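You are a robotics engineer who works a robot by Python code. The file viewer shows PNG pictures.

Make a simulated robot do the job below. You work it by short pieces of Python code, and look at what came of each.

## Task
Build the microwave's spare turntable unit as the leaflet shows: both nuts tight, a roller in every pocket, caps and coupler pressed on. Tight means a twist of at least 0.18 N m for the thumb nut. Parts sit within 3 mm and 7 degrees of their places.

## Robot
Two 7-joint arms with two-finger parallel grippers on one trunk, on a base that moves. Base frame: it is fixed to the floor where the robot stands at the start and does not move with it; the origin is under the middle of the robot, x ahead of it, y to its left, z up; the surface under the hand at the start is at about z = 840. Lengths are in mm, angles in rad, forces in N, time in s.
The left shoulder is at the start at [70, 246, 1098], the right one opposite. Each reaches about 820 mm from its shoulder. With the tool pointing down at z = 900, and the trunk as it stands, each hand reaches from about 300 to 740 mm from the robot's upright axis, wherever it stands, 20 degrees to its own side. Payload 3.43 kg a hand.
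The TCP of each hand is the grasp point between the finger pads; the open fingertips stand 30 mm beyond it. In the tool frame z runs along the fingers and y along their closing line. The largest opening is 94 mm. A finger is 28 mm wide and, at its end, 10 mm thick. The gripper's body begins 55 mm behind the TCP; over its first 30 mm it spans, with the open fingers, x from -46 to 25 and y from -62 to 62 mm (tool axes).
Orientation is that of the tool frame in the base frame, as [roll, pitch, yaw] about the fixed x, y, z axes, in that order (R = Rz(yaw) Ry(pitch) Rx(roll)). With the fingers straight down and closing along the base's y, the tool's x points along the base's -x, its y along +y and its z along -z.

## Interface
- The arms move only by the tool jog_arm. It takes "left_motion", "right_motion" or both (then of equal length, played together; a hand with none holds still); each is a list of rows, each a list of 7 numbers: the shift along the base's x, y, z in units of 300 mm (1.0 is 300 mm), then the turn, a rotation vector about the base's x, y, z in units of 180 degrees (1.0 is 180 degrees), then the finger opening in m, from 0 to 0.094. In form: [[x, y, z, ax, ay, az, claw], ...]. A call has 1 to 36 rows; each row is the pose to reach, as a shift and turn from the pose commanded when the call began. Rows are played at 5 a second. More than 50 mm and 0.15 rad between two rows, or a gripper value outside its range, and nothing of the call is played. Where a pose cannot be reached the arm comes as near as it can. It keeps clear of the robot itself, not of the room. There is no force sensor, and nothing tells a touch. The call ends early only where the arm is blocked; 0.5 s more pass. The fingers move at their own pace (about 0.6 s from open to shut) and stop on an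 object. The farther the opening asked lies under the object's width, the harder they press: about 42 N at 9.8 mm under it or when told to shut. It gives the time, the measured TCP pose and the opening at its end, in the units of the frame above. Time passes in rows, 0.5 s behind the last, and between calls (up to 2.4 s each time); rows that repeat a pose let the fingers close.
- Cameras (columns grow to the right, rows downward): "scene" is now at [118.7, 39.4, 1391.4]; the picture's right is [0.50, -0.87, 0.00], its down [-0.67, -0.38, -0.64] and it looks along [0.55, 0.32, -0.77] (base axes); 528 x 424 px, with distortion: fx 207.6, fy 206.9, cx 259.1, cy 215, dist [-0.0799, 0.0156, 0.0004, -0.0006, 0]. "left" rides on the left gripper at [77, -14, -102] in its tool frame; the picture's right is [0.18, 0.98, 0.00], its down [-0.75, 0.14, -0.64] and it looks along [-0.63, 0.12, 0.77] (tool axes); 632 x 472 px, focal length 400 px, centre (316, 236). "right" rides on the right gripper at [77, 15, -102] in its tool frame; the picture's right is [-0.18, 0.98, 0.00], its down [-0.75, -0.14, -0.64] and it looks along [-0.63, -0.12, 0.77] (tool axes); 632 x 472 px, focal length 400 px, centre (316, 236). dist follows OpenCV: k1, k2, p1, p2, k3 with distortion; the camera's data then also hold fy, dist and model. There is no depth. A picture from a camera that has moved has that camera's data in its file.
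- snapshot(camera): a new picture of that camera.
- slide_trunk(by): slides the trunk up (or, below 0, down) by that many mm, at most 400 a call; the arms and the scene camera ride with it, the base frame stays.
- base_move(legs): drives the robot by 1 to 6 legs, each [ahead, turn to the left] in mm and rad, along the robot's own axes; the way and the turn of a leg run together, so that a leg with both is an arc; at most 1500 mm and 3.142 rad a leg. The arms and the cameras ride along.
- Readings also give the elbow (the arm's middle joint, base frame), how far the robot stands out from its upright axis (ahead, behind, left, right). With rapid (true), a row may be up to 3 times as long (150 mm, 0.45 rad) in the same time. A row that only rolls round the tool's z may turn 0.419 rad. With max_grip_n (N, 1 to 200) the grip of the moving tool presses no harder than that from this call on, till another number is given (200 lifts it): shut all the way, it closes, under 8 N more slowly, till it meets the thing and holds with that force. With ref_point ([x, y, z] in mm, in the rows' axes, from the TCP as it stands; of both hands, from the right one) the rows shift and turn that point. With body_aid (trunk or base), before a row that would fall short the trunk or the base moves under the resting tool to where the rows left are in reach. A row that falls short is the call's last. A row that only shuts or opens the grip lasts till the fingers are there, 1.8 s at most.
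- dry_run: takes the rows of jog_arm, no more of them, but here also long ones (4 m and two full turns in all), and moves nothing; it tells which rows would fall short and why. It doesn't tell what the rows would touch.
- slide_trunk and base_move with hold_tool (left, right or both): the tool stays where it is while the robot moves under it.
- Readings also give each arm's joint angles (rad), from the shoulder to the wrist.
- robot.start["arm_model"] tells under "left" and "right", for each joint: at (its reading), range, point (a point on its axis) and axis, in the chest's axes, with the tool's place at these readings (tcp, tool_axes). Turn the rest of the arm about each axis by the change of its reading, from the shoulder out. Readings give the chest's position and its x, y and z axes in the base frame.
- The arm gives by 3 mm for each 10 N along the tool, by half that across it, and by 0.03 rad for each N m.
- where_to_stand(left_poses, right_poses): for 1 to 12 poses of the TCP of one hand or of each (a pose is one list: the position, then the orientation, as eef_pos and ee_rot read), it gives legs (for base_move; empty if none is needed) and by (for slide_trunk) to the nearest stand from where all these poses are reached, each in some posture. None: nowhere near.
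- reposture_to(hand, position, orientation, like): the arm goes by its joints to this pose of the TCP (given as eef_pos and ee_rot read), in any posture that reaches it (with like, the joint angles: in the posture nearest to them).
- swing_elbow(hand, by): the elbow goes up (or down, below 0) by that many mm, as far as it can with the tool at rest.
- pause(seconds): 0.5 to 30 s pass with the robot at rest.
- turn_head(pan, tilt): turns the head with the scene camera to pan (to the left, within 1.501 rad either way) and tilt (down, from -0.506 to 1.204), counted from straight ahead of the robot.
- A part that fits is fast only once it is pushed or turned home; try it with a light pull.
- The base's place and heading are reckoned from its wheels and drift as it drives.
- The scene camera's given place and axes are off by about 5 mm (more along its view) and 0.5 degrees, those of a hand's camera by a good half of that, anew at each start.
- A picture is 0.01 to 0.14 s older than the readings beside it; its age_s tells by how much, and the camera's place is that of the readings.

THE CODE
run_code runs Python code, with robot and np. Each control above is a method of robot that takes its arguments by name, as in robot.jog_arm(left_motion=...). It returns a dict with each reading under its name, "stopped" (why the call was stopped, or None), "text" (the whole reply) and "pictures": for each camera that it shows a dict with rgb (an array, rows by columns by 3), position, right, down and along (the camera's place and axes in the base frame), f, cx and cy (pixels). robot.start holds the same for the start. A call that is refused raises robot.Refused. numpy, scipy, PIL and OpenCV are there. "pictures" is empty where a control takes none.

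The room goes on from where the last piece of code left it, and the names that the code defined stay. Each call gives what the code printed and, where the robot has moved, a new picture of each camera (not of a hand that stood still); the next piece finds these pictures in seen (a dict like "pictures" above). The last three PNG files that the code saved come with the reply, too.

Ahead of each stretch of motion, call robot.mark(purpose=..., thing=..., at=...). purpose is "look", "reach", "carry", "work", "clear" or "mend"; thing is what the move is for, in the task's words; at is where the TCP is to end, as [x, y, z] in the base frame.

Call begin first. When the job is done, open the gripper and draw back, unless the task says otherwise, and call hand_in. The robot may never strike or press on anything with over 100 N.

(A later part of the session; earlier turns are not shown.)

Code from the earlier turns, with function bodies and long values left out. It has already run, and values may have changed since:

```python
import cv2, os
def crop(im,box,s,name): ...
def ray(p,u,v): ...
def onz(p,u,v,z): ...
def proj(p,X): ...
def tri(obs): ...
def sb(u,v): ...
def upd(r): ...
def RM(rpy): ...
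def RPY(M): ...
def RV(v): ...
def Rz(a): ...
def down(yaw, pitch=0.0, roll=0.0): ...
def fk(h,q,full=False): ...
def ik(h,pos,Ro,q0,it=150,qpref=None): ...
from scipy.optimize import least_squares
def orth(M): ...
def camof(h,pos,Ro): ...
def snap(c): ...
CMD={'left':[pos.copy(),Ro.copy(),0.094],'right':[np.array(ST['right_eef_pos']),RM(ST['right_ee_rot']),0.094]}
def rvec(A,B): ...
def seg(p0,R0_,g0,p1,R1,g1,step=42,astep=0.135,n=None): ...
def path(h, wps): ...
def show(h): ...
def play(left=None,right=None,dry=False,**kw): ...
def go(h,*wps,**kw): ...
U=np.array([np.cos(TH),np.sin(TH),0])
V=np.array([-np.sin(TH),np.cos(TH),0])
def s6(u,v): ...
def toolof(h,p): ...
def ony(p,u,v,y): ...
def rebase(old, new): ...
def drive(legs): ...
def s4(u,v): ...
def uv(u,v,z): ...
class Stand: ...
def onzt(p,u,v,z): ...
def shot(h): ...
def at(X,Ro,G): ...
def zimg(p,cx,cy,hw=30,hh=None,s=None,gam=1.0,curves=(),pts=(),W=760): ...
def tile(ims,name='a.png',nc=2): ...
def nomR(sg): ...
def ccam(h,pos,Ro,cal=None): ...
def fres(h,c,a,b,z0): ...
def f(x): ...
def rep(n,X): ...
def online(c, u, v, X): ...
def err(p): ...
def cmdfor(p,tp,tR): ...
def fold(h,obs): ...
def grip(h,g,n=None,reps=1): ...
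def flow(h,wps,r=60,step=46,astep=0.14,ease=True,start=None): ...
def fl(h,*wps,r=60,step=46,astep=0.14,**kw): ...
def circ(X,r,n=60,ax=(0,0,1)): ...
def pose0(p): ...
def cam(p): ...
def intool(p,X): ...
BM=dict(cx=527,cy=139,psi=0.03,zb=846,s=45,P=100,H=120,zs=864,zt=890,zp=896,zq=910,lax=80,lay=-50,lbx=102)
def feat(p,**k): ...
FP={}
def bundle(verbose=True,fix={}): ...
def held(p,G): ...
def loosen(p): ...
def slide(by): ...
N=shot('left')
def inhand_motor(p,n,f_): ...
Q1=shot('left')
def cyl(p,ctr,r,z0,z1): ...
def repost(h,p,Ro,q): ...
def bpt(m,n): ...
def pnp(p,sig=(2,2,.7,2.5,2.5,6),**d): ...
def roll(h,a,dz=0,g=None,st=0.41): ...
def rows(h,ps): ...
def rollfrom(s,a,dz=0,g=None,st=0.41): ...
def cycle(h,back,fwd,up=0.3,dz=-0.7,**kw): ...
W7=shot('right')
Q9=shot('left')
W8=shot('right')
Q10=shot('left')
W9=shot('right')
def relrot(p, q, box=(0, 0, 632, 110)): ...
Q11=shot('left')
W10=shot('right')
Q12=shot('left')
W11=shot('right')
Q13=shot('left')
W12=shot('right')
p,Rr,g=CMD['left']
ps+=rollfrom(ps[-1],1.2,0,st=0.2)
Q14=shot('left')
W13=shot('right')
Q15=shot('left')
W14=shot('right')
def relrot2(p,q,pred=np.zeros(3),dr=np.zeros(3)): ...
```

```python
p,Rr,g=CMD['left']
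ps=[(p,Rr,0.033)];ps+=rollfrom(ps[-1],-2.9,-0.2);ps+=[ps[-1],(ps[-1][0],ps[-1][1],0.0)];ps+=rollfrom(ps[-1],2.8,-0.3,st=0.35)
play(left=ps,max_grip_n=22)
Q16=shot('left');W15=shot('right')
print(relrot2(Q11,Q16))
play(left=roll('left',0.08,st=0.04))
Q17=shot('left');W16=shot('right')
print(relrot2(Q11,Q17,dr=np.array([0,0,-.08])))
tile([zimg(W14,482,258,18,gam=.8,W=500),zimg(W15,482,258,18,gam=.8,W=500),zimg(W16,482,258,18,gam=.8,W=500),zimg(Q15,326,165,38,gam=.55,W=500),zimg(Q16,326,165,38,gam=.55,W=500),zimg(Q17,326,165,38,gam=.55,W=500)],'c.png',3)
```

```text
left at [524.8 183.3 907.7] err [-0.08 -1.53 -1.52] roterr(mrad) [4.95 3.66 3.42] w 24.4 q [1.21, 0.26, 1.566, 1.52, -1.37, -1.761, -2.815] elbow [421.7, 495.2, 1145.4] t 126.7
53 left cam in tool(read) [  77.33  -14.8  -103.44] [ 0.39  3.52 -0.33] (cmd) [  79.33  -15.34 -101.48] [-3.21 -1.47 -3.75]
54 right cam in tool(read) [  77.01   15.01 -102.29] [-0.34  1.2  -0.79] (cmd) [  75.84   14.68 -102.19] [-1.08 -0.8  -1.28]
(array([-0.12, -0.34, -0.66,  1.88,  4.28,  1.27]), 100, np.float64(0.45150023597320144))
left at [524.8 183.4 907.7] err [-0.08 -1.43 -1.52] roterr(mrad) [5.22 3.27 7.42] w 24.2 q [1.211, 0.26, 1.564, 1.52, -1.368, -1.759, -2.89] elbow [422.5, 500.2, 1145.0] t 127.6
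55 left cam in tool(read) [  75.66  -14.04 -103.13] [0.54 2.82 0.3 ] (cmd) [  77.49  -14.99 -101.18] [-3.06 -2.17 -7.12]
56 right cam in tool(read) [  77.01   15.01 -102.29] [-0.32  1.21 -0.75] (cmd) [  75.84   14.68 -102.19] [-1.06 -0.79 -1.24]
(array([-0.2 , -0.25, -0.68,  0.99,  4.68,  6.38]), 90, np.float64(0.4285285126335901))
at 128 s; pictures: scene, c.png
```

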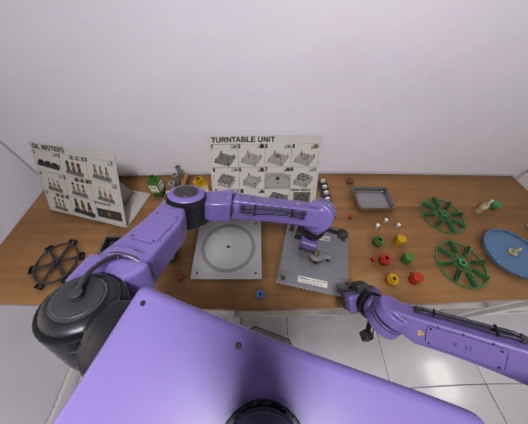

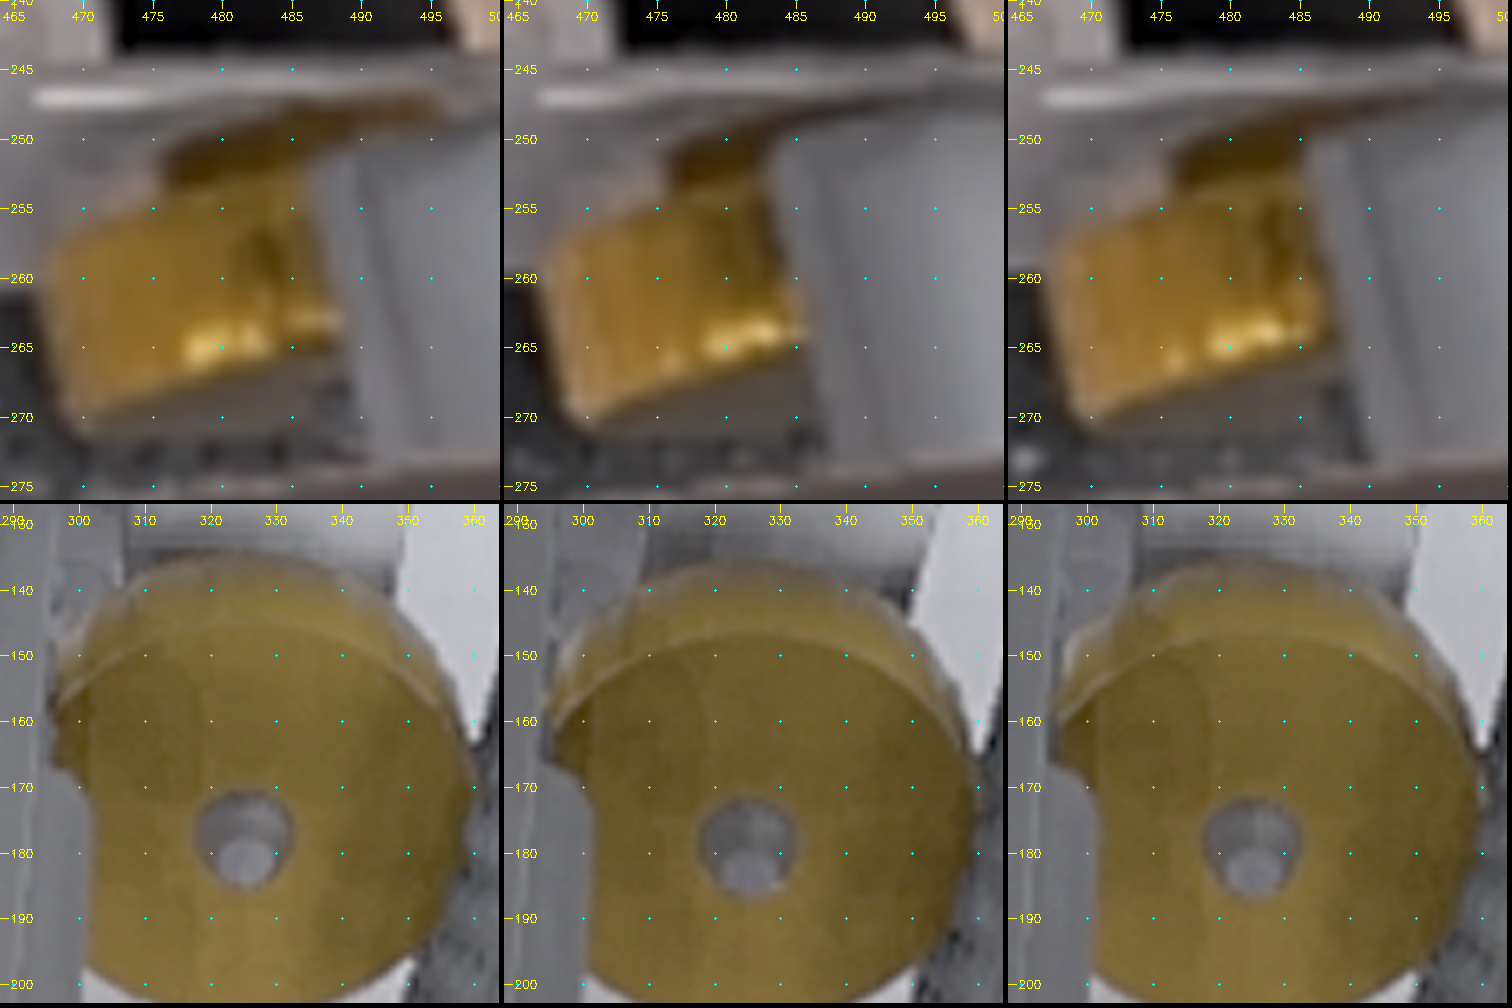

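```python
def nutrow(p,cols=(472,473,474,475),r0=264,r1=273):
    im=p['rgb'].astype(float);y=im[...,0]-im[...,2];out=[]
    for c_ in cols:
        g=np.clip(-np.diff(y[r0:r1,c_]),0,None)**2;out.append((g*(np.arange(r0,r1-1)+.5)).sum()/g.sum())
    return round(float(np.mean(out)),2)
p,Rr,g=CMD['left']
ps=[(p,Rr,0.033)];ps+=rollfrom(ps[-1],-2.08,0.2);ps+=[ps[-1],(ps[-1][0],ps[-1][1],0.0)];ps+=rollfrom(ps[-1],2.0,0,st=0.3)
play(left=ps,max_grip_n=42)
Q18=shot('left');W17=shot('right')
print(relrot2(Q11,Q18))
print([nutrow(w,r0=265,r1=276) for w in(W7,W8,W9,W10,W11,W12,W13,W14,W15,W16,W17)])
tile([zimg(W16,482,258,18,gam=.8,W=500),zimg(W17,482,258,18,gam=.8,W=500),zimg(Q18,326,165,38,gam=.55,W=500)],'c.png',3)
```

```text
left at [524.5 185.6 908.6] err [-0.38  0.77 -0.82] roterr(mrad) [ 0.9   5.61 11.41] w 24.4 q [1.215, 0.265, 1.562, 1.525, -1.365, -1.756, -2.81] elbow [424.1, 499.4, 1149.8] t 132.1
57 left cam in tool(read) [  78.05  -13.47 -102.66] [1.58 1.71 3.72] (cmd) [  77.22  -14.56 -101.68] [-4.01  0.74 -7.69]
58 right cam in tool(read) [  77.06   14.96 -102.45] [-0.47  1.3  -0.97] (cmd) [  75.86   14.73 -102.32] [-1.21 -0.7  -1.46]
(array([-0.19,  0.56, -0.6 , -1.22,  4.9 ,  7.64]), 100, np.float64(0.2891685605236326))
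[273.11, 272.01, 270.66, 270.63, 270.1, 269.03, 268.97, 268.84, 268.72, 268.75, 268.75]
at 132 s; pictures: scene, left, c.png
```

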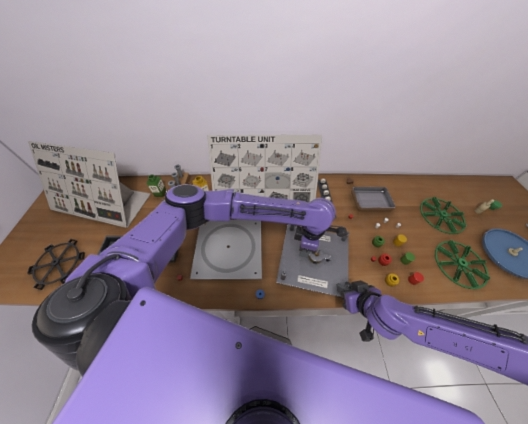

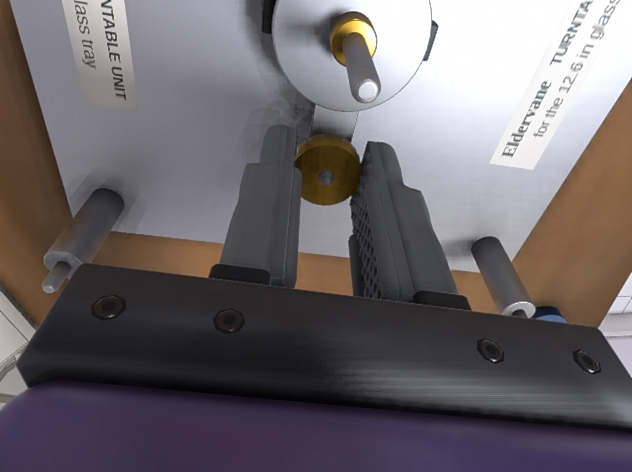

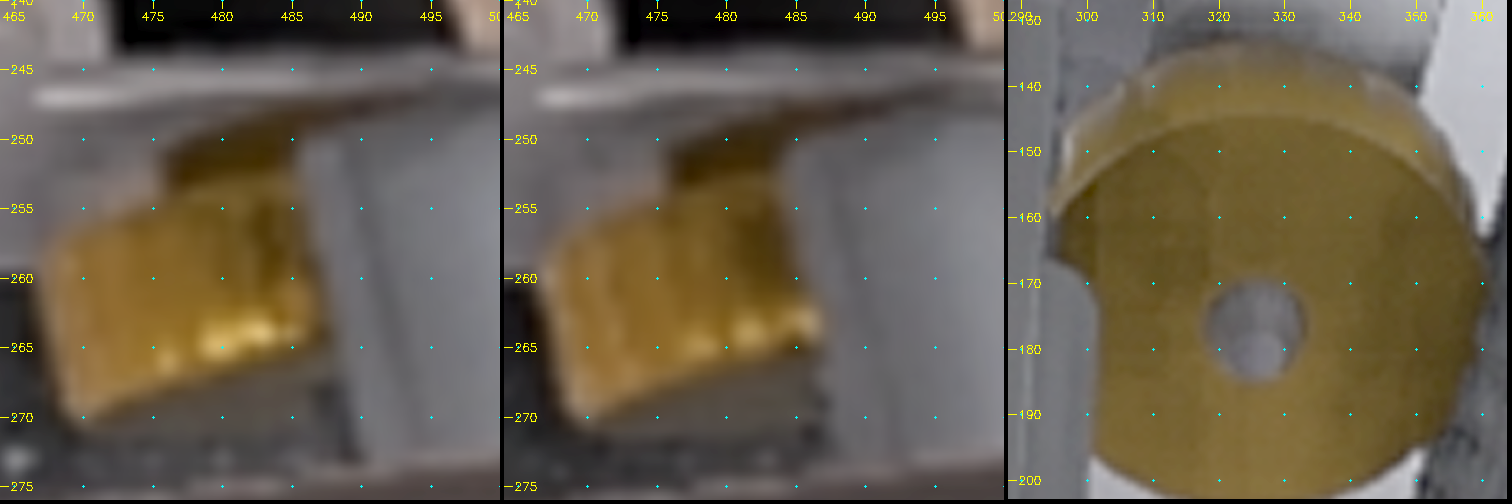

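```python
nut2=np.array([199,868,851.5]);RN2=down(-1.85)
robot.mark(purpose='reach',thing='thumb nut',at=[199,868,873])
p0,Rr,g=CMD['left']
ps=[(p0,Rr,0.034)]
ps+=flow('left',[dict(p=p0+[0,0,70],R=down(-4.55),r=25),dict(p=[470,540,1010],R=down(-3.3),g=.04,r=130),dict(p=[205,862,1015],R=down(-2.0),r=55),dict(p=nut2+[0,0,75],R=RN2,g=.046)],start=ps[-1])
play(left=ps,dry=True)
```

```text
24 rows; every row is in reach
at 132 s; pictures: scene
```

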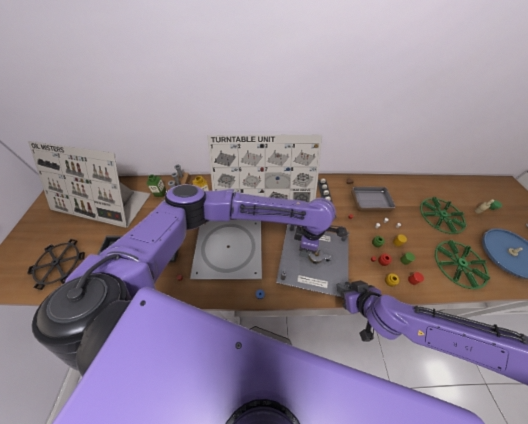

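```python
play(left=ps)
Z1=shot('left');c=cam(Z1);u,v=proj(c,nut2);print(u,v)
tile([zimg(Z1,u,v,45,gam=.8,pts=[(u,v)])],'c.png')
```

```text
left at [198.6 867.7 926.3] err [-0.4 -0.3 -0.2] roterr(mrad) [-2.63 -1.95  4.41] w 45.3 q [1.485, 2.457, 1.201, 1.854, -1.243, -1.353, -2.014] elbow [-47.6, 686.0, 1257.1] t 137.7
59 left cam in tool(read) [  77.99  -13.16 -101.29] [2.41 1.2  1.41] (cmd) [  77.73  -14.07 -100.9 ] [-0.18 -0.8  -2.99]
322.96905238240583 117.81443666641162
at 138 s; pictures: scene, left, c.png
```

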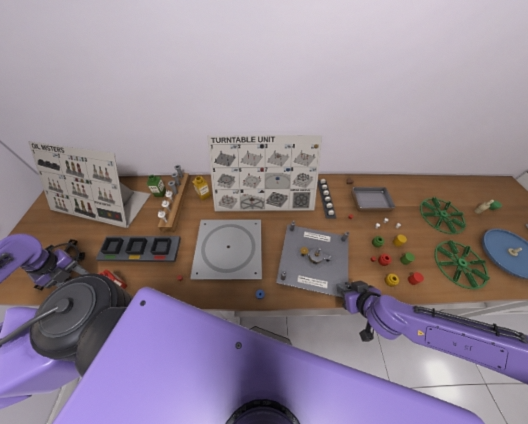

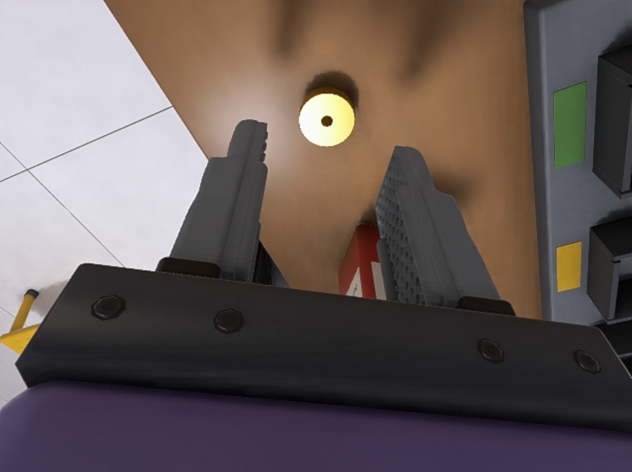

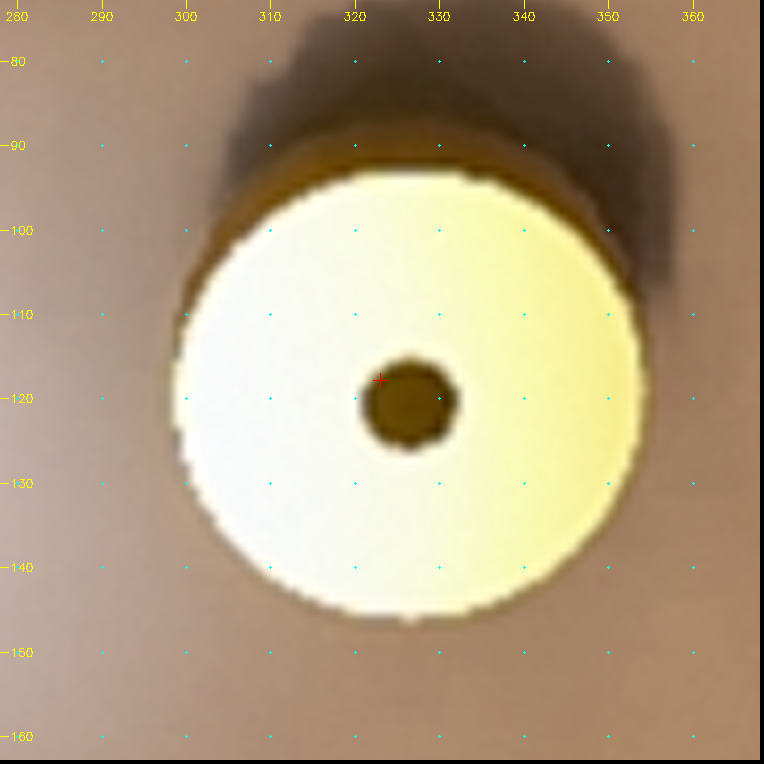

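```python
n2=onz(cam(Z1),326.4,120.7,852);e=pose0(Z1)[0]-Z1['cp'];print(n2,e)
tp=np.array([n2[0]-e[0],n2[1]-e[1],873.5])
ps=flow('left',[dict(p=tp+[0,0,20],g=0.040,r=10),dict(p=tp)],step=28);ps+=[ps[-1],(tp,RN2,0.0)]
play(left=ps,max_grip_n=25)
Z2=shot('left')
print(proj(ccam('left',np.zeros(3),np.eye(3)),[0,0,22]))
tile([zimg(Z2,325,170,45,gam=.8)],'c.png')
```

```text
[200.49 866.67 852.  ] [ 0.07  0.1  -0.19]
left at [199.9 865.6 872.8] err [-0.52 -0.97 -0.7 ] roterr(mrad) [-5.33  3.18  2.4 ] w 24.3 q [1.503, 2.377, 1.056, 1.78, -1.312, -1.194, -2.054] elbow [-27.1, 696.6, 1241.7] t 140.0
60 left cam in tool(read) [  79.21  -13.79 -101.26] [-4.74  0.97  0.18] (cmd) [  78.71  -14.05 -100.1 ] [-3.16 -5.02 -2.24]
[325.17 178.34]
at 140 s; pictures: scene, left, c.png
```

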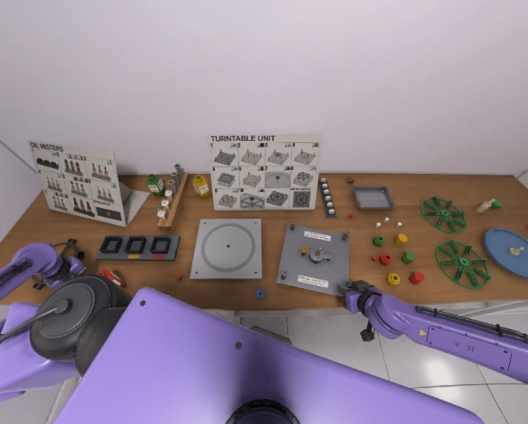

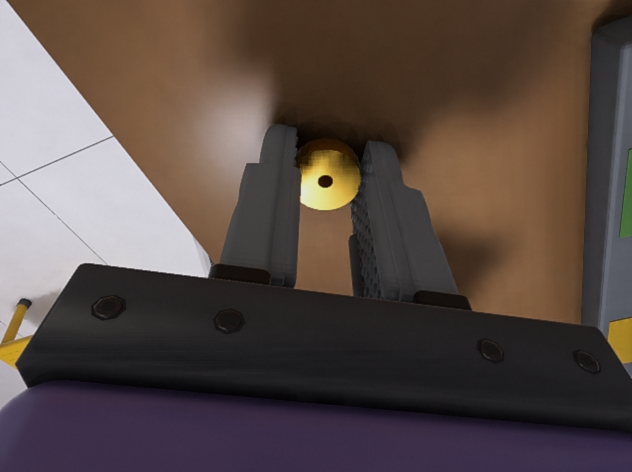

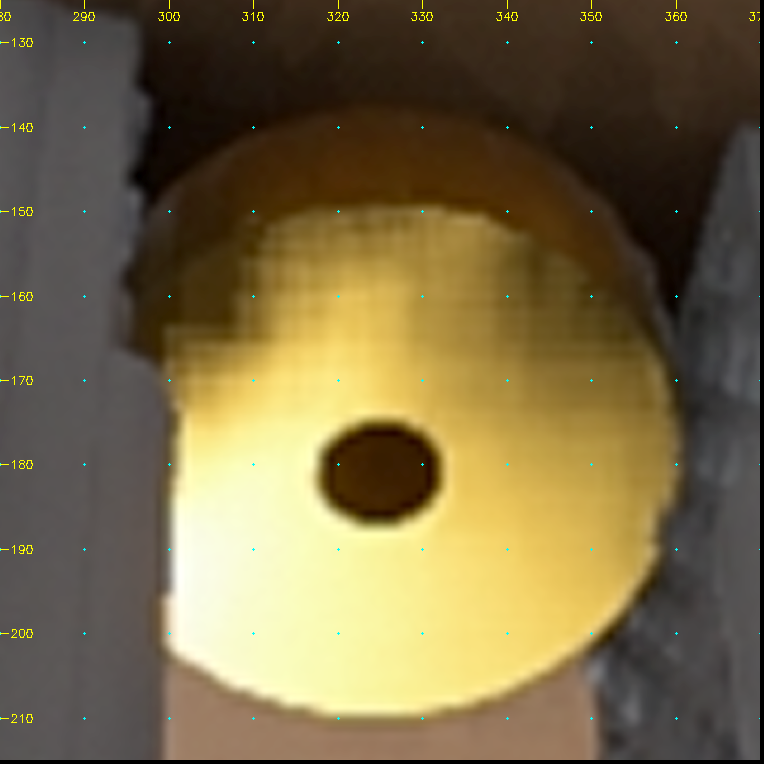

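```python
HN2=intool(Z2,onz(cam(Z2),324.9,181,851.7));print(HN2)
RN3=down(1.1);sR=bpt(BM,'sR2')
tp=at(sR+[0,0,28+12],RN3,HN2)+[-.8,.7,0]
robot.mark(purpose='carry',thing='thumb nut',at=(tp-[0,0,40]).tolist())
p0=CMD['left'][0]
ps=flow('left',[dict(p=p0+[0,0,142],R=down(-1.6),r=50),dict(p=[470,540,1010],R=down(-0.3),r=130),dict(p=tp+[0,0,35],R=RN3,r=28),dict(p=tp)])
play(left=ps,dry=True)
play(left=ps)
Z3=shot('left');c=cam(Z3);pp={n:proj(c,bpt(BM,n)).round(1) for n in('sR2','shaft','labA','labB','labC','labD','nabA','nabC','pNL2','pFR2')};print(pp)
tile([zimg(Z3,325,130,30,gam=.8,pts=[pp['sR2']],W=500),zimg(Z3,325,181,30,W=500)]+[zimg(Z3,*pp[n],14,W=500) for n in('shaft','labA','labB','nabA')],'c.png',3)
```

```text
[-0.78  0.05 21.43]
24 rows; every row is in reach
left at [527.4  93.  951. ] err [-1.2  -1.3  -0.03] roterr(mrad) [ 0.17 -1.87 -1.41] w 24.3 q [1.396, -0.037, 1.485, 1.253, -1.182, -1.735, 2.998] elbow [430.2, 412.2, 1185.5] t 145.4
61 left cam in tool(read) [  75.62  -15.03 -100.45] [-0.25  1.1  -0.56] (cmd) [  77.45  -14.29 -100.37] [1.35 0.1  0.85]
{'sR2': array([321. , 132.4]), 'shaft': array([353.9, 254. ]), 'labA': array([182.5, 133.2]), 'labB': array([148.2, 145.2]), 'labC': array([257.7, 258.1]), 'labD': array([229.4, 265.5]), 'nabA': array([475.4,  31.4]), 'nabC': array([489.1, 197.8]), 'pNL2': array([565.8, 313.2]), 'pFR2': array([ 24.6, 103. ])}
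at 145 s; pictures: scene, left, c.png
```

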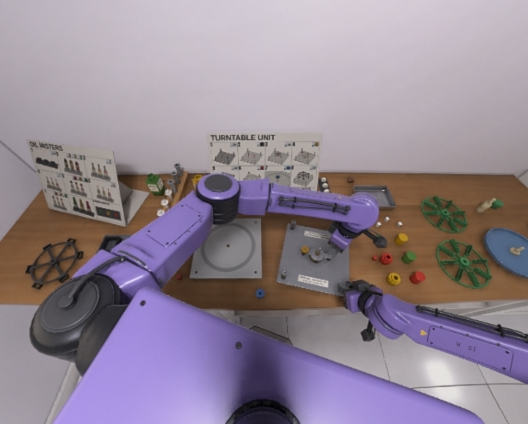

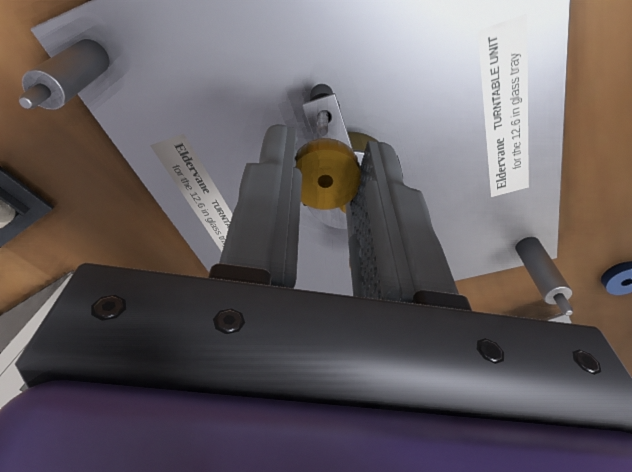

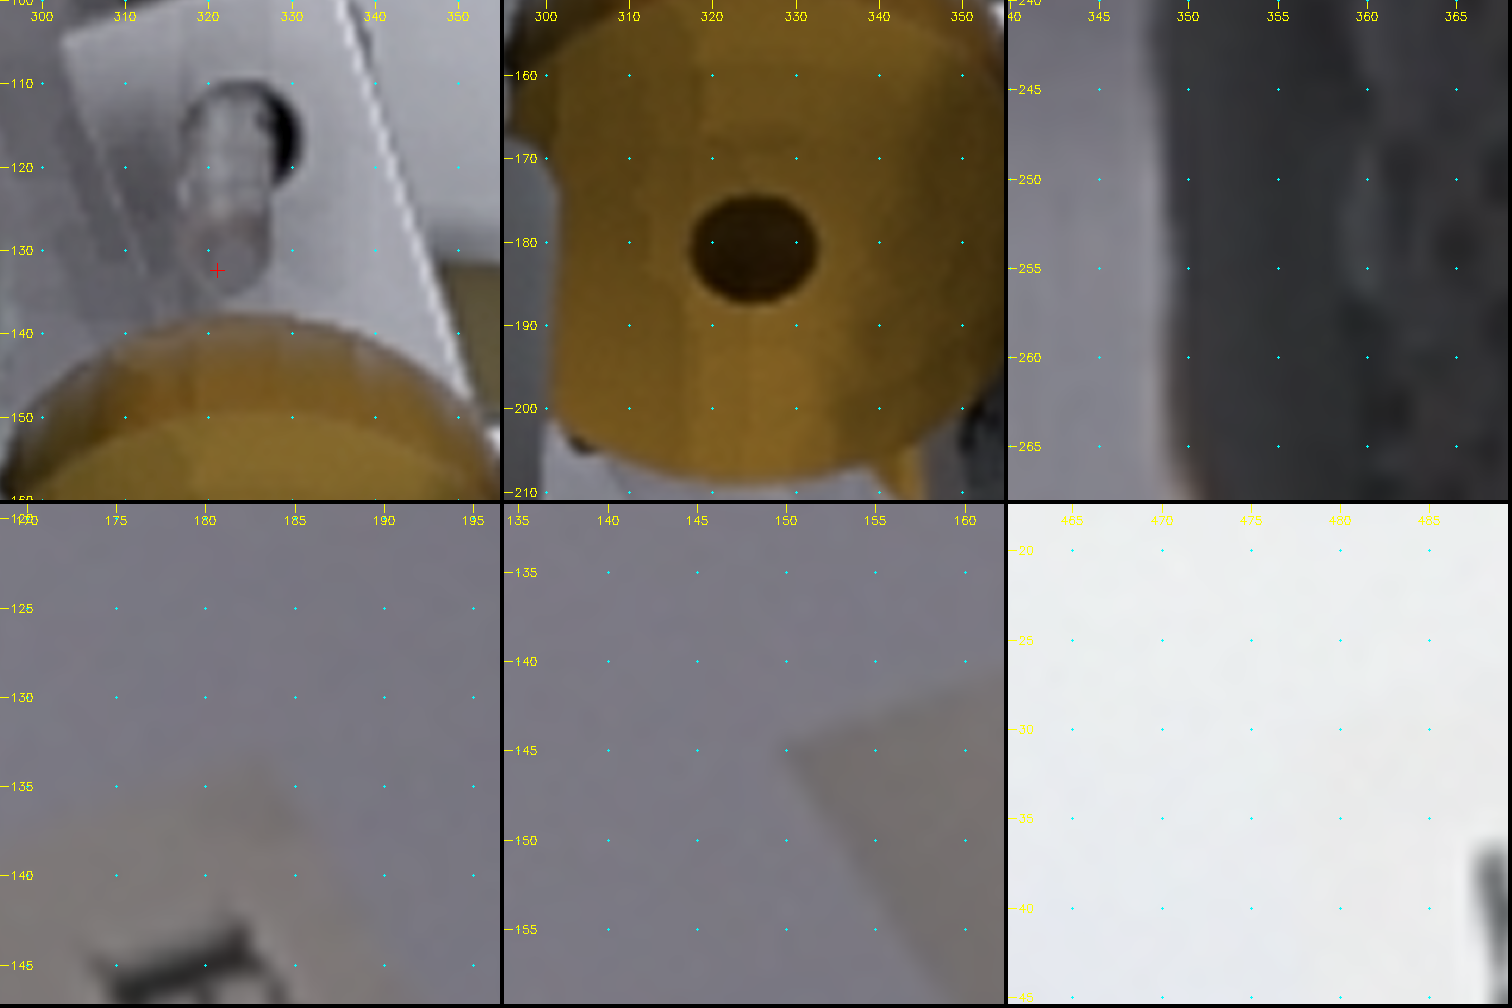

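```python
pnp(Z3,sR2=(322,131.5),labA=(183,133.3),labB=(149.3,144.8))
d=bpt(BM,'sR2')-held(Z3,HN2);print(d)
p=CMD['left'][0]+[d[0],d[1],0];Rr=down(1.06)
go('left',dict(p=p+[0,0,-22],R=Rr,n=2),dict(p=p+[0,0,-34],n=3))
Z4=shot('left');W18=shot('right')
tile([zimg(Z4,325,165,50,gam=.6),zimg(W18,345,255,50,gam=.8)],'c.png')
```

```text
pnp fit-cmd [ 0.23 -0.19 -0.22] [-0.36 -0.76 -3.14] res {'sR2': [-0.1, 0.1], 'labA': [0.3, -0.3], 'labB': [-0.3, 0.2]}
[  0.55  -0.5  -39.78]
left at [529.3  93.  917.3] err [ 0.15 -0.8   0.27] roterr(mrad) [1.65 0.91 5.59] w 24.3 q [1.349, -0.058, 1.445, 1.199, -1.237, -1.663, 2.911] elbow [425.0, 403.7, 1174.7] t 146.8
62 left cam in tool(read) [  75.69  -13.42 -102.4 ] [ 0.78  1.06 -0.47] (cmd) [  76.34  -14.53 -102.57] [-0.81  0.07 -6.06]
63 right cam in tool(read) [  77.18   15.06 -102.26] [-0.51 -0.07 -0.81] (cmd) [  75.73   14.91 -102.36] [ 0.18 -0.07 -2.12]
at 147 s; pictures: scene, left, c.png
```

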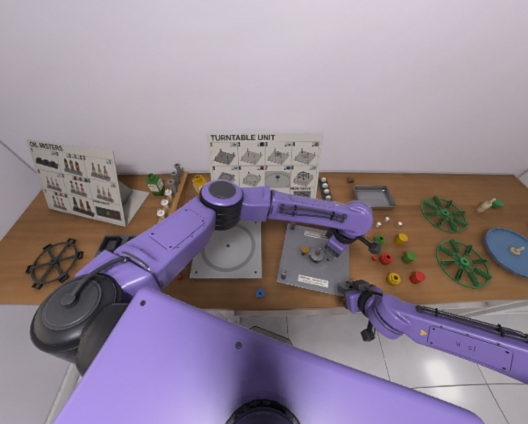

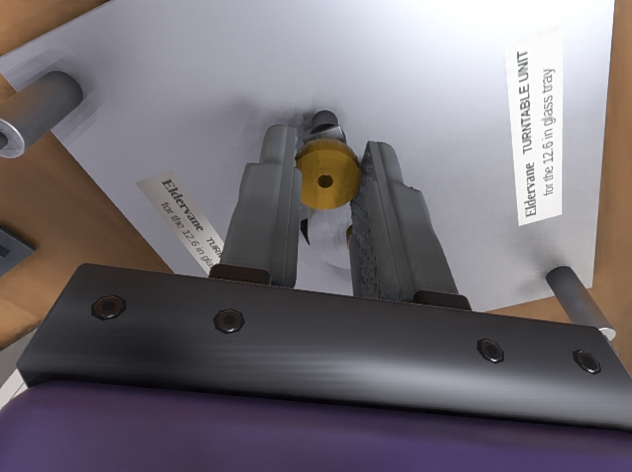

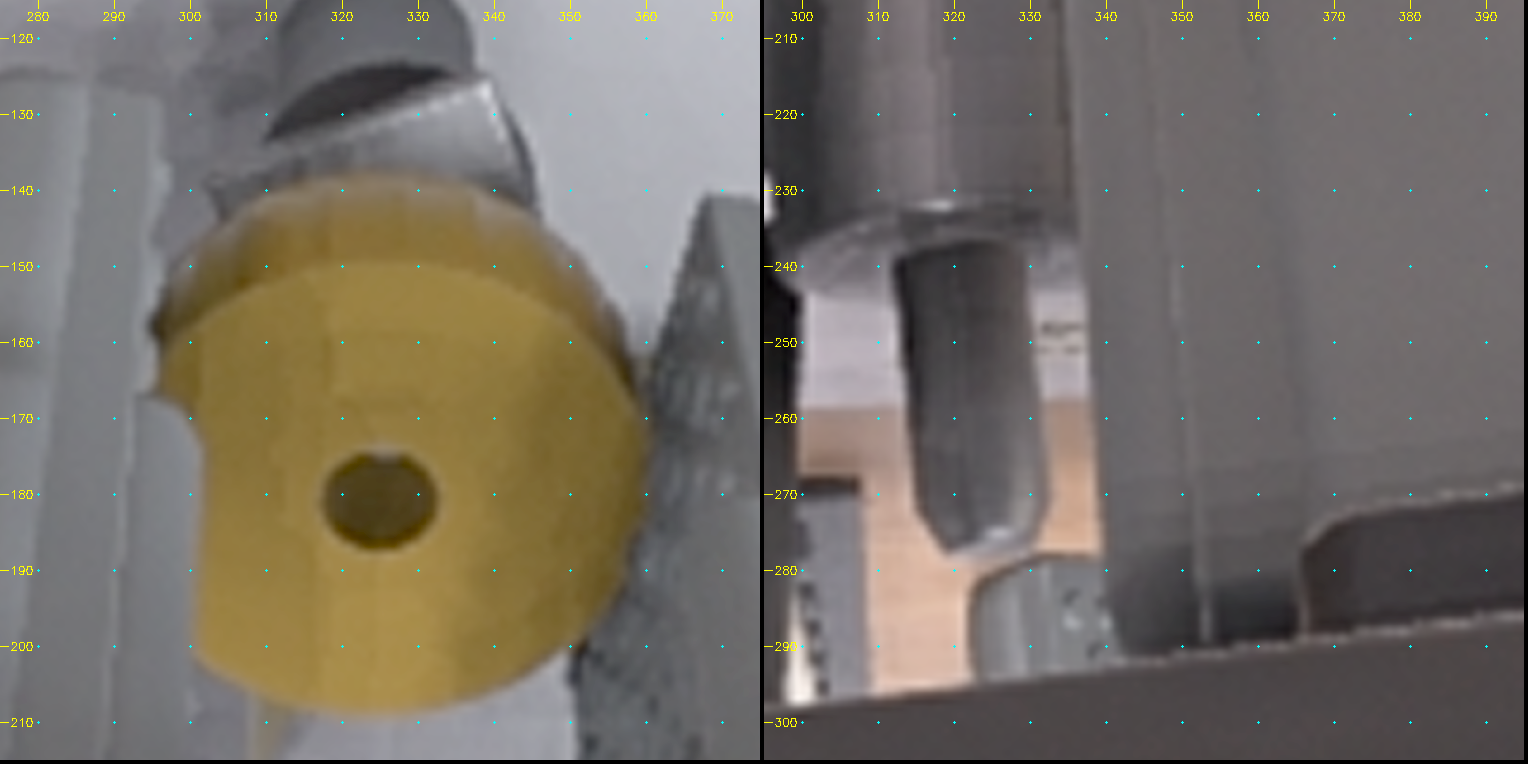

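```python
robot.mark(purpose='work',thing='thumb nut',at=(CMD['left'][0]-[0,0,9]).tolist())
p,Rr,g=CMD['left']
ps=seg(p,Rr,g,p+[0.2,0.3,-7.4],Rr,g,n=3);ps+=[ps[-1]];ps+=rollfrom(ps[-1],5.72,-0.6)
play(left=ps,max_grip_n=25)
Z5=shot('left')
cycle('left',5.72,5.72,up=1.0,dz=-0.7)
Z6=shot('left')
cycle('left',5.72,5.72,up=0.3,dz=-0.7)
Z7=shot('left')
tile([zimg(z_,325,178,16,gam=.55,W=380) for z_ in(Z5,Z6,Z7,Q18,Q9,Q10,Q12,Q13)],'c.png',4)
```

```text
left at [528.3  94.3 910.9] err [-1.05  0.2   1.87] roterr(mrad) [ 1.03 -0.54  3.41] w 24.4 q [1.114, -0.066, 1.721, 1.183, -1.454, -1.89, -2.775] elbow [404.4, 403.1, 1119.8] t 151.1
64 left cam in tool(read) [  78.16  -15.12 -102.57] [0.01 1.41 0.16] (cmd) [  77.96  -14.29 -104.37] [ 0.61  0.41 -3.24]
left at [529.1  94.  909.9] err [-0.25 -0.1   0.57] roterr(mrad) [0.86 2.64 4.41] w 23.9 q [1.105, -0.066, 1.726, 1.182, -1.459, -1.894, -2.777] elbow [405.2, 406.1, 1118.9] t 158.6
65 left cam in tool(read) [  76.58  -13.11 -100.61] [-0.44  1.19  3.  ] (cmd) [  76.71  -13.46 -101.07] [-3.03  0.2  -1.41]
left at [529.1  94.  909.9] err [-0.25 -0.1   0.97] roterr(mrad) [ 1.97  0.69 -3.59] w 23.9 q [1.108, -0.066, 1.724, 1.182, -1.457, -1.892, -2.786] elbow [407.1, 400.3, 1118.4] t 166.4
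66 left cam in tool(read) [  77.4   -14.47 -101.06] [-1.7   2.75  0.18] (cmd) [  77.74  -14.   -101.87] [-2.3   0.75  3.77]
at 166 s; pictures: scene, left, c.png
```

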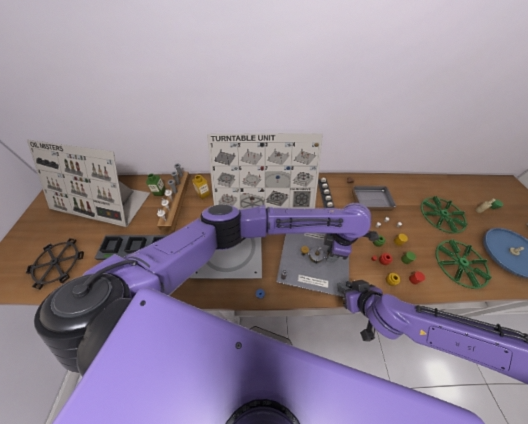

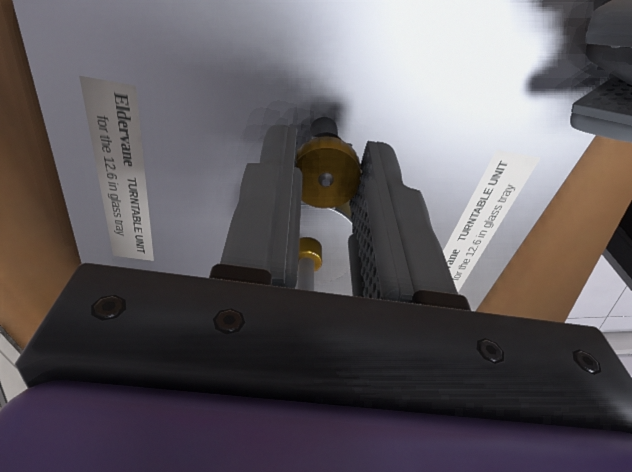

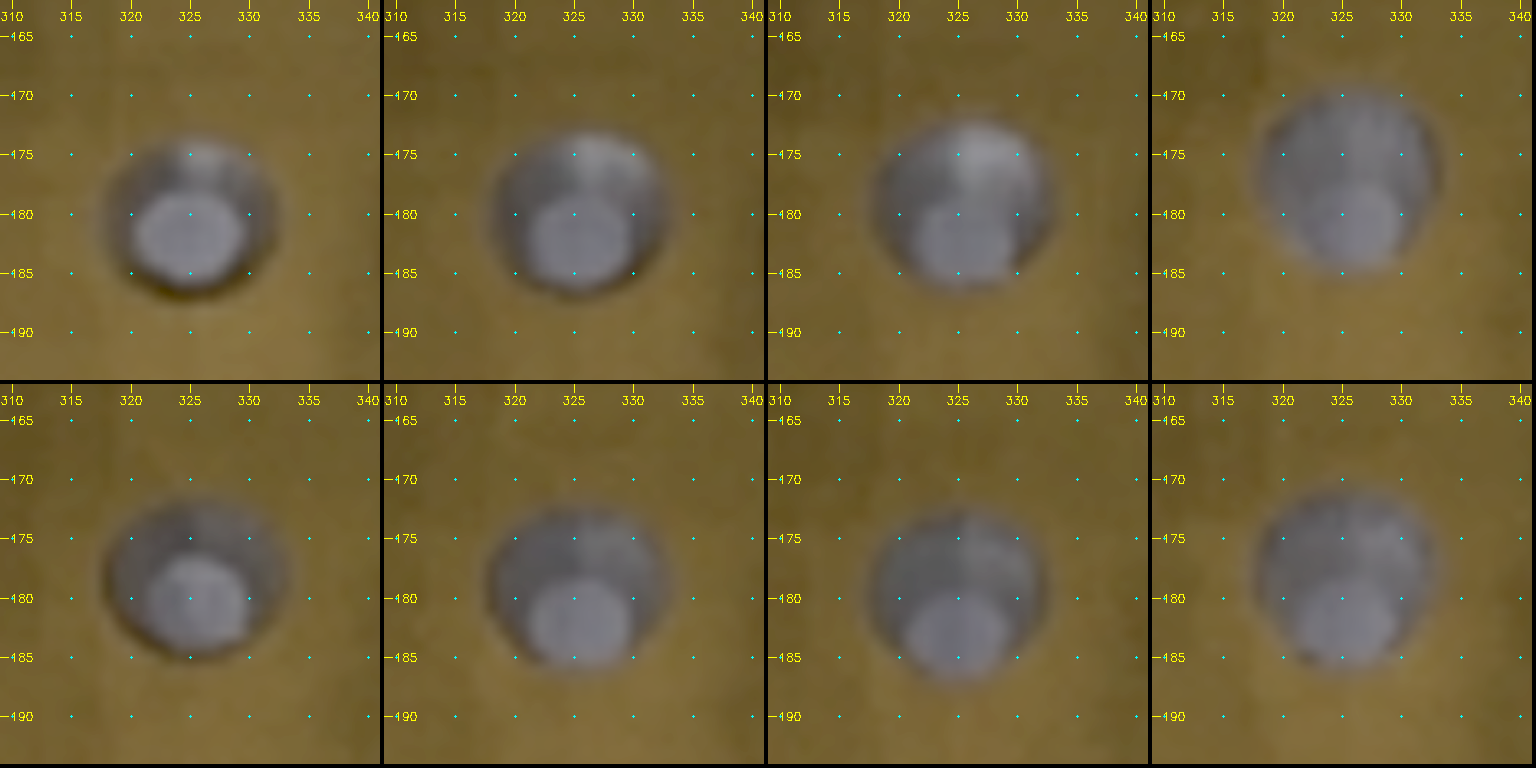

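```python
cycle('left',5.72,5.72,up=0.3,dz=-0.7)
Z8=shot('left')
cycle('left',5.72,5.72,up=0.2,dz=-0.4,max_grip_n=42)
Z9=shot('left')
print(relrot2(Z7,Z8),relrot2(Z7,Z9))
tile([zimg(z_,325,178,16,gam=.55,W=380) for z_ in(Z7,Z8,Z9,Q18)],'c.png',4)
```

```text
left at [528.7  93.4 909. ] err [-0.65 -0.7   0.47] roterr(mrad) [4.85 2.86 4.41] w 24.1 q [1.098, -0.072, 1.738, 1.178, -1.468, -1.909, -2.775] elbow [402.6, 404.8, 1117.8] t 174.3
67 left cam in tool(read) [  75.41  -15.45 -101.62] [1.31 0.76 1.42] (cmd) [  76.51  -15.37 -101.67] [-1.3  -4.23 -3.  ]
left at [528.8  92.9 908.6] err [-0.55 -1.2   0.27] roterr(mrad) [1.79 3.7  9.41] w 23.7 q [1.093, -0.072, 1.744, 1.175, -1.473, -1.908, -2.772] elbow [402.5, 402.5, 1114.6] t 182.2
68 left cam in tool(read) [  77.03  -15.6  -100.81] [ 0.68  0.55 -0.06] (cmd) [  78.25  -16.08 -100.87] [-2.92 -1.43 -9.47]
(array([ 0.  , -0.04, -0.59,  4.12, -1.12,  6.5 ]), 100, np.float64(0.8746572142758113)) (array([-0.46, -0.31, -0.78, -1.12, -2.92, 11.7 ]), 100, np.float64(1.3107897787537528))
at 182 s; pictures: scene, c.png
```

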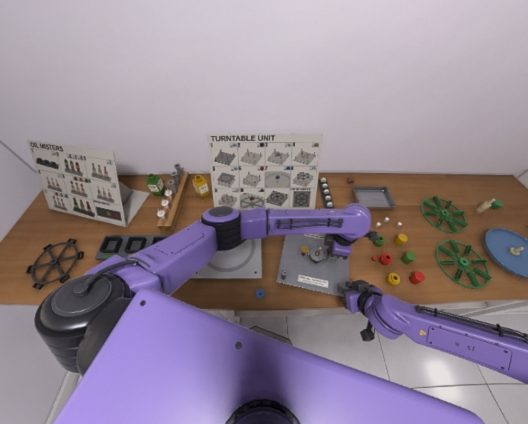

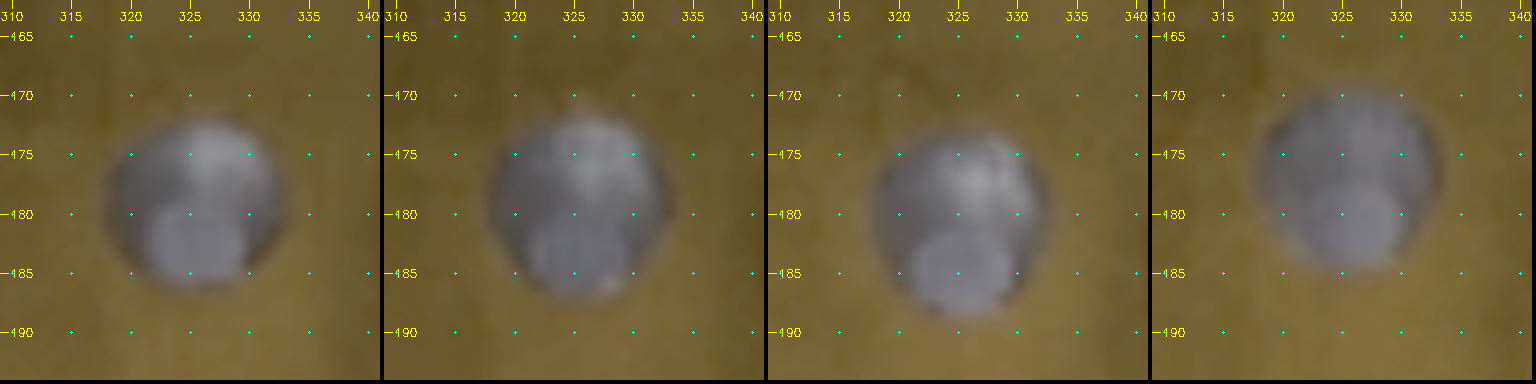

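```python
play(left=roll('left',0.08,st=0.04))
Z10=shot('left')
def band(p,ctr_px,zt=21.5):
    c=ccam('left',np.zeros(3),np.eye(3));X=onzt(c,*ctr_px,zt);a=np.linspace(-1.1,1.1,440);out=[]
    for dz in np.linspace(-1.5,9,40):
        r=13 if dz>=0 else 13+dz
        pts=proj(c,X+np.c_[r*np.cos(a),r*np.sin(a),np.full_like(a,max(dz,0))]).astype(np.float32)
        out.append(cv2.remap(p['rgb'],pts[None,:,0],pts[None,:,1],cv2.INTER_CUBIC)[0])
    o=np.array(out).astype(np.float32).mean(2);o=o-cv2.GaussianBlur(o,(0,0),sigmaX=20,sigmaY=0.1)
    return cv2.resize(np.repeat(np.clip(128+o*22,0,255).astype(np.uint8)[...,None],3,2),None,fx=3,fy=3)
tile([band(Q14,(325.2,177.3)),band(Q15,(325.2,177.3)),band(Q16,(325.3,178.2)),band(Q17,(325.3,178.2)),band(Z9,(325.2,179.5)),band(Z10,(325.2,179.5))],'c.png',1)
print(relrot2(Z7,Z10,dr=np.array([0,0,-.08])))
tile([zimg(z_,326,168,40,gam=.55) for z_ in(Z9,Z10)],'b.png',2)
```

```text
left at [527.5  93.3 908.7] err [-1.85 -0.8   0.37] roterr(mrad) [ 3.12  6.54 18.42] w 23.8 q [1.096, -0.073, 1.738, 1.171, -1.468, -1.904, -2.845] elbow [403.8, 402.5, 1113.3] t 183.0
69 left cam in tool(read) [  77.55  -15.45 -101.14] [ 1.71 -0.61  1.  ] (cmd) [  78.4   -15.73 -101.17] [ -4.92  -3.56 -17.42]
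(array([-0.05, -0.6 , -0.99,  2.43,  1.19, 23.28]), 100, np.float64(0.5698333414999301))
at 183 s; pictures: scene, left, c.png, b.png
```

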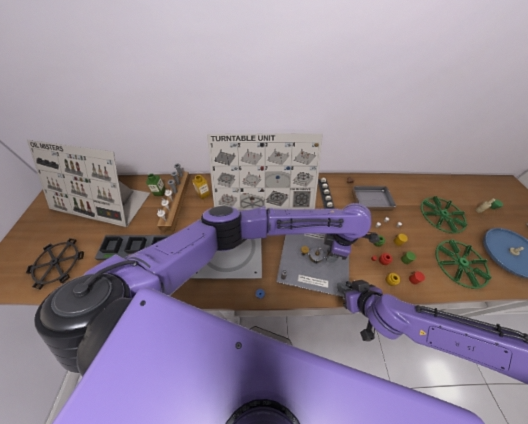

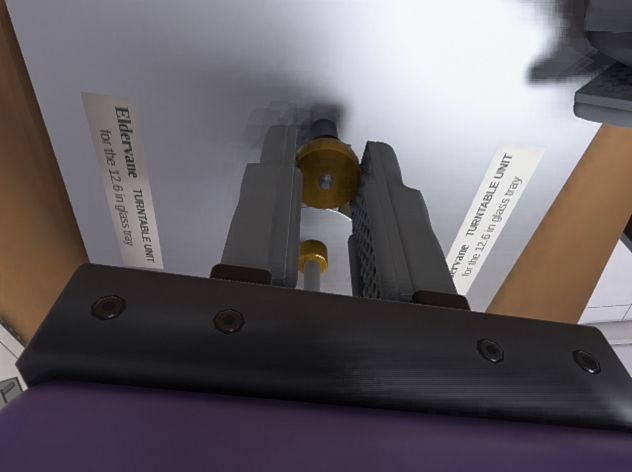

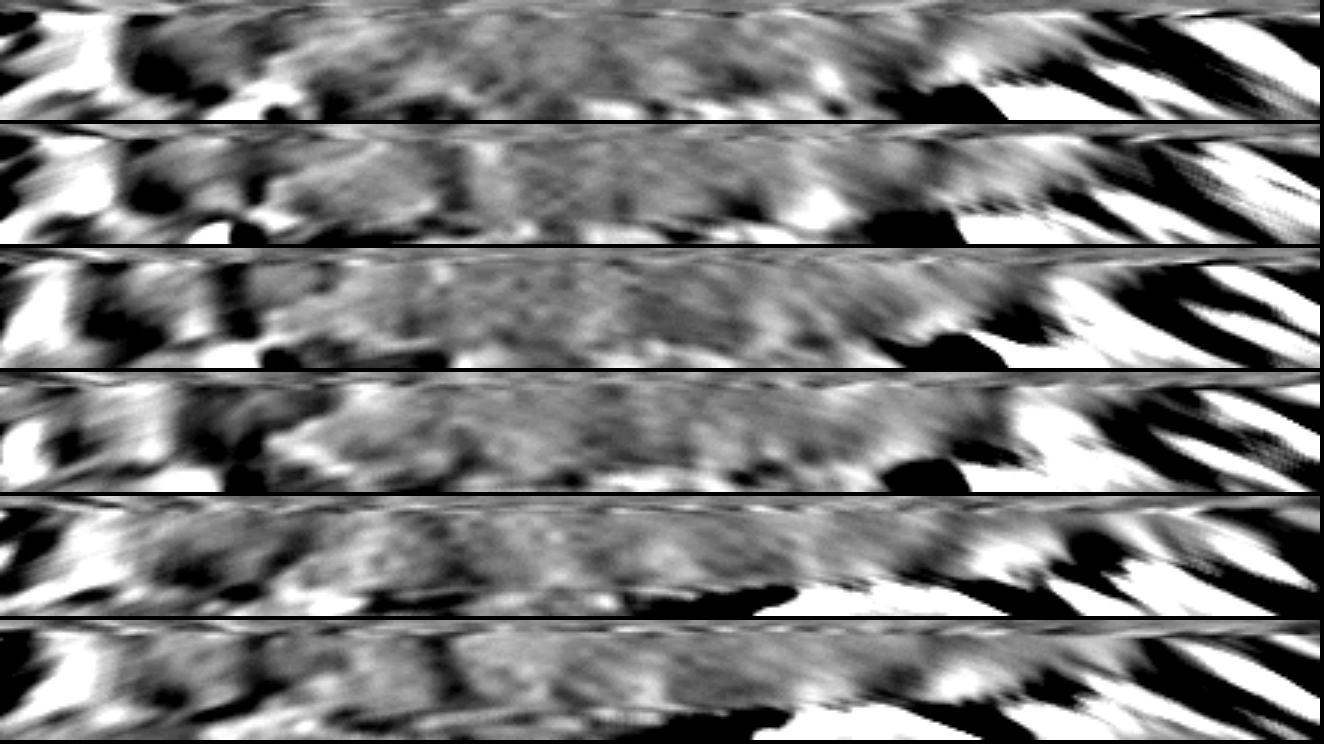

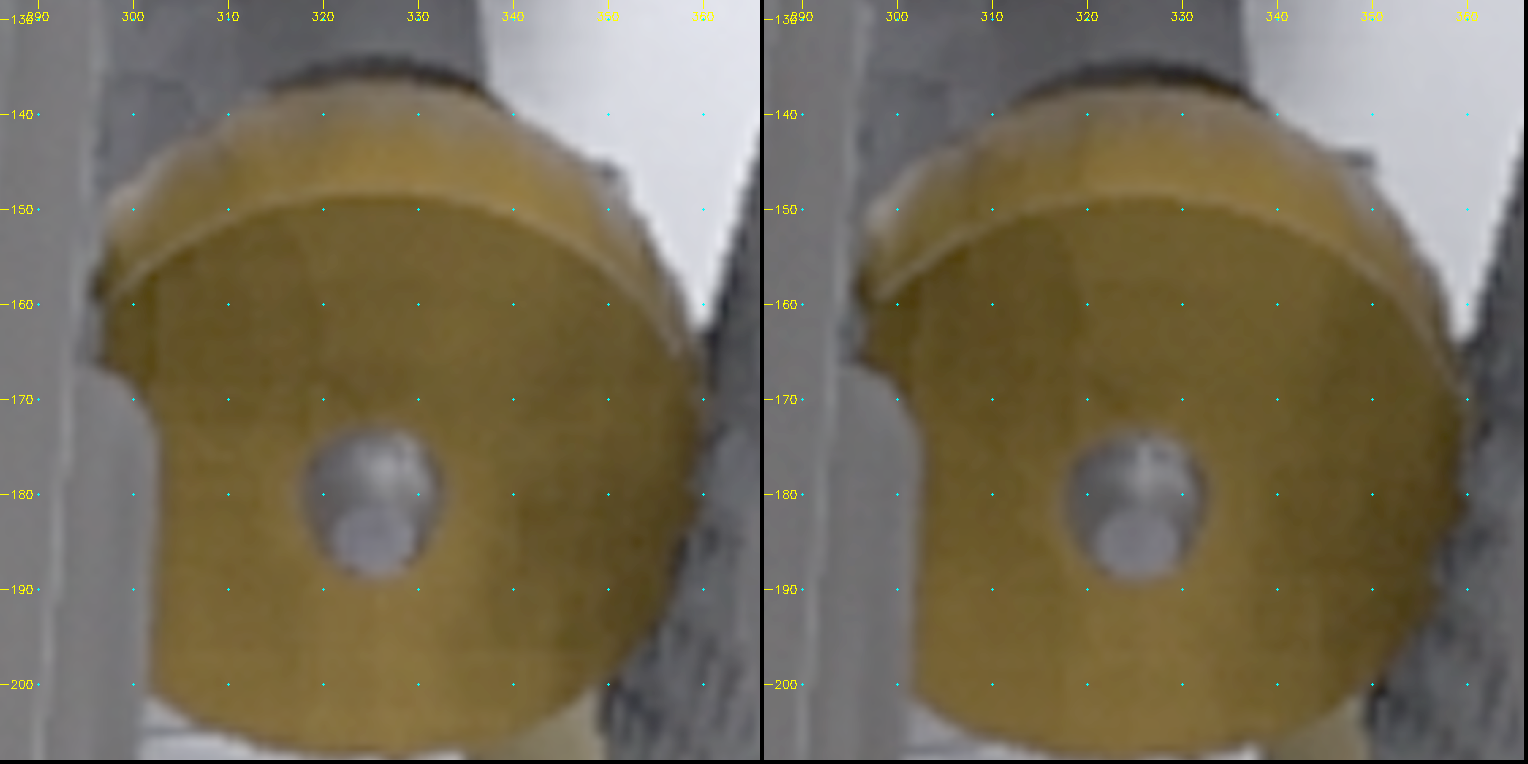

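```python
hNR=np.array([408.3,327.5,859]);hFR=FP['_plh'].copy()
psiP=np.arctan2(*(hFR-hNR)[1::-1]);eP=Rz(psiP)[:,0];lP=Rz(psiP)[:,1];cP=(hNR+hFR)/2+100*lP;print(psiP,cP,np.linalg.norm(hFR-hNR),'u,v',cP@U,cP@V)
print('NL hole',onz(cam(N),294,278,859),onz(cam(Q1),557.5,258,859),'expected',cP-100*eP+100*lP)
print('table edge u',[onz(cam(Q1),*x,840)@U for x in((392,0),(631,52))],[onz(cam(N),*x,840)@U for x in((151,0),(157,140))])
def horiz(hd,al,side):
    z=np.array([np.cos(hd)*np.cos(al),np.sin(hd)*np.cos(al),-np.sin(al)]);x=side*np.array([-np.sin(hd),np.cos(hd),0]);return np.c_[x,np.cross(z,x),z]
for side in(1,-1):
    Pp=[(at(cP-eP*105,horiz(psiP,.37,side),[0,0,30]),horiz(psiP,.37,side)),(at(cP-eP*105+[0,0,80],horiz(psiP,0,side),[0,0,30]),horiz(psiP,0,side)),(at([BM['cx']-105,BM['cy']-5,935],horiz(.046,0,side),[0,0,30]),horiz(.046,0,side)),(at([BM['cx']-105,BM['cy']-5,893],horiz(.046,0,side),[0,0,30]),horiz(.046,0,side)),(at([BM['cx']-135,BM['cy']-5,893],horiz(.046,0,side),[0,0,30]),horiz(.046,0,side))]
    print(side,robot.where_to_stand(left_poses=[np.r_[p,RPY(R_)].tolist() for p,R_ in Pp])['text'])
    for p,R_ in Pp: print('  ',p,robot.where_to_stand(left_poses=[np.r_[p,RPY(R_)].tolist()])['text'].replace('\n',' '))
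```

```text
0.28935443271199646 [475.94 451.97 859.22] 200.6882586333133 u,v 588.8305983077487 289.960855485666
NL hole [349.99 518.5  859.  ] [351.27 520.25 859.  ] expected [351.56 519.28 859.22]
table edge u [np.float64(375.13450111543483), np.float64(375.95602852239284)] [np.float64(379.14606803639157), np.float64(378.36485795022566)]
1 legs: []
by: 0.0
   [348.5  414.03 870.07] legs: [] by: 0.0
   [346.55 413.45 939.22] legs: [] by: 0.0
   [392.67 132.9  935.  ] legs: [] by: 0.0
   [392.67 132.9  893.  ] legs: [] by: 0.0
   [362.67 132.9  893.  ] legs: [] by: 0.0
-1 legs: []
by: 0.0
   [348.5  414.03 870.07] legs: [] by: 0.0
   [346.55 413.45 939.22] legs: [] by: 0.0
   [392.67 132.9  935.  ] legs: [] by: 0.0
   [392.67 132.9  893.  ] legs: [] by: 0.0
   [362.67 132.9  893.  ] legs: [] by: 0.0
at 183 s; pictures: scene
```

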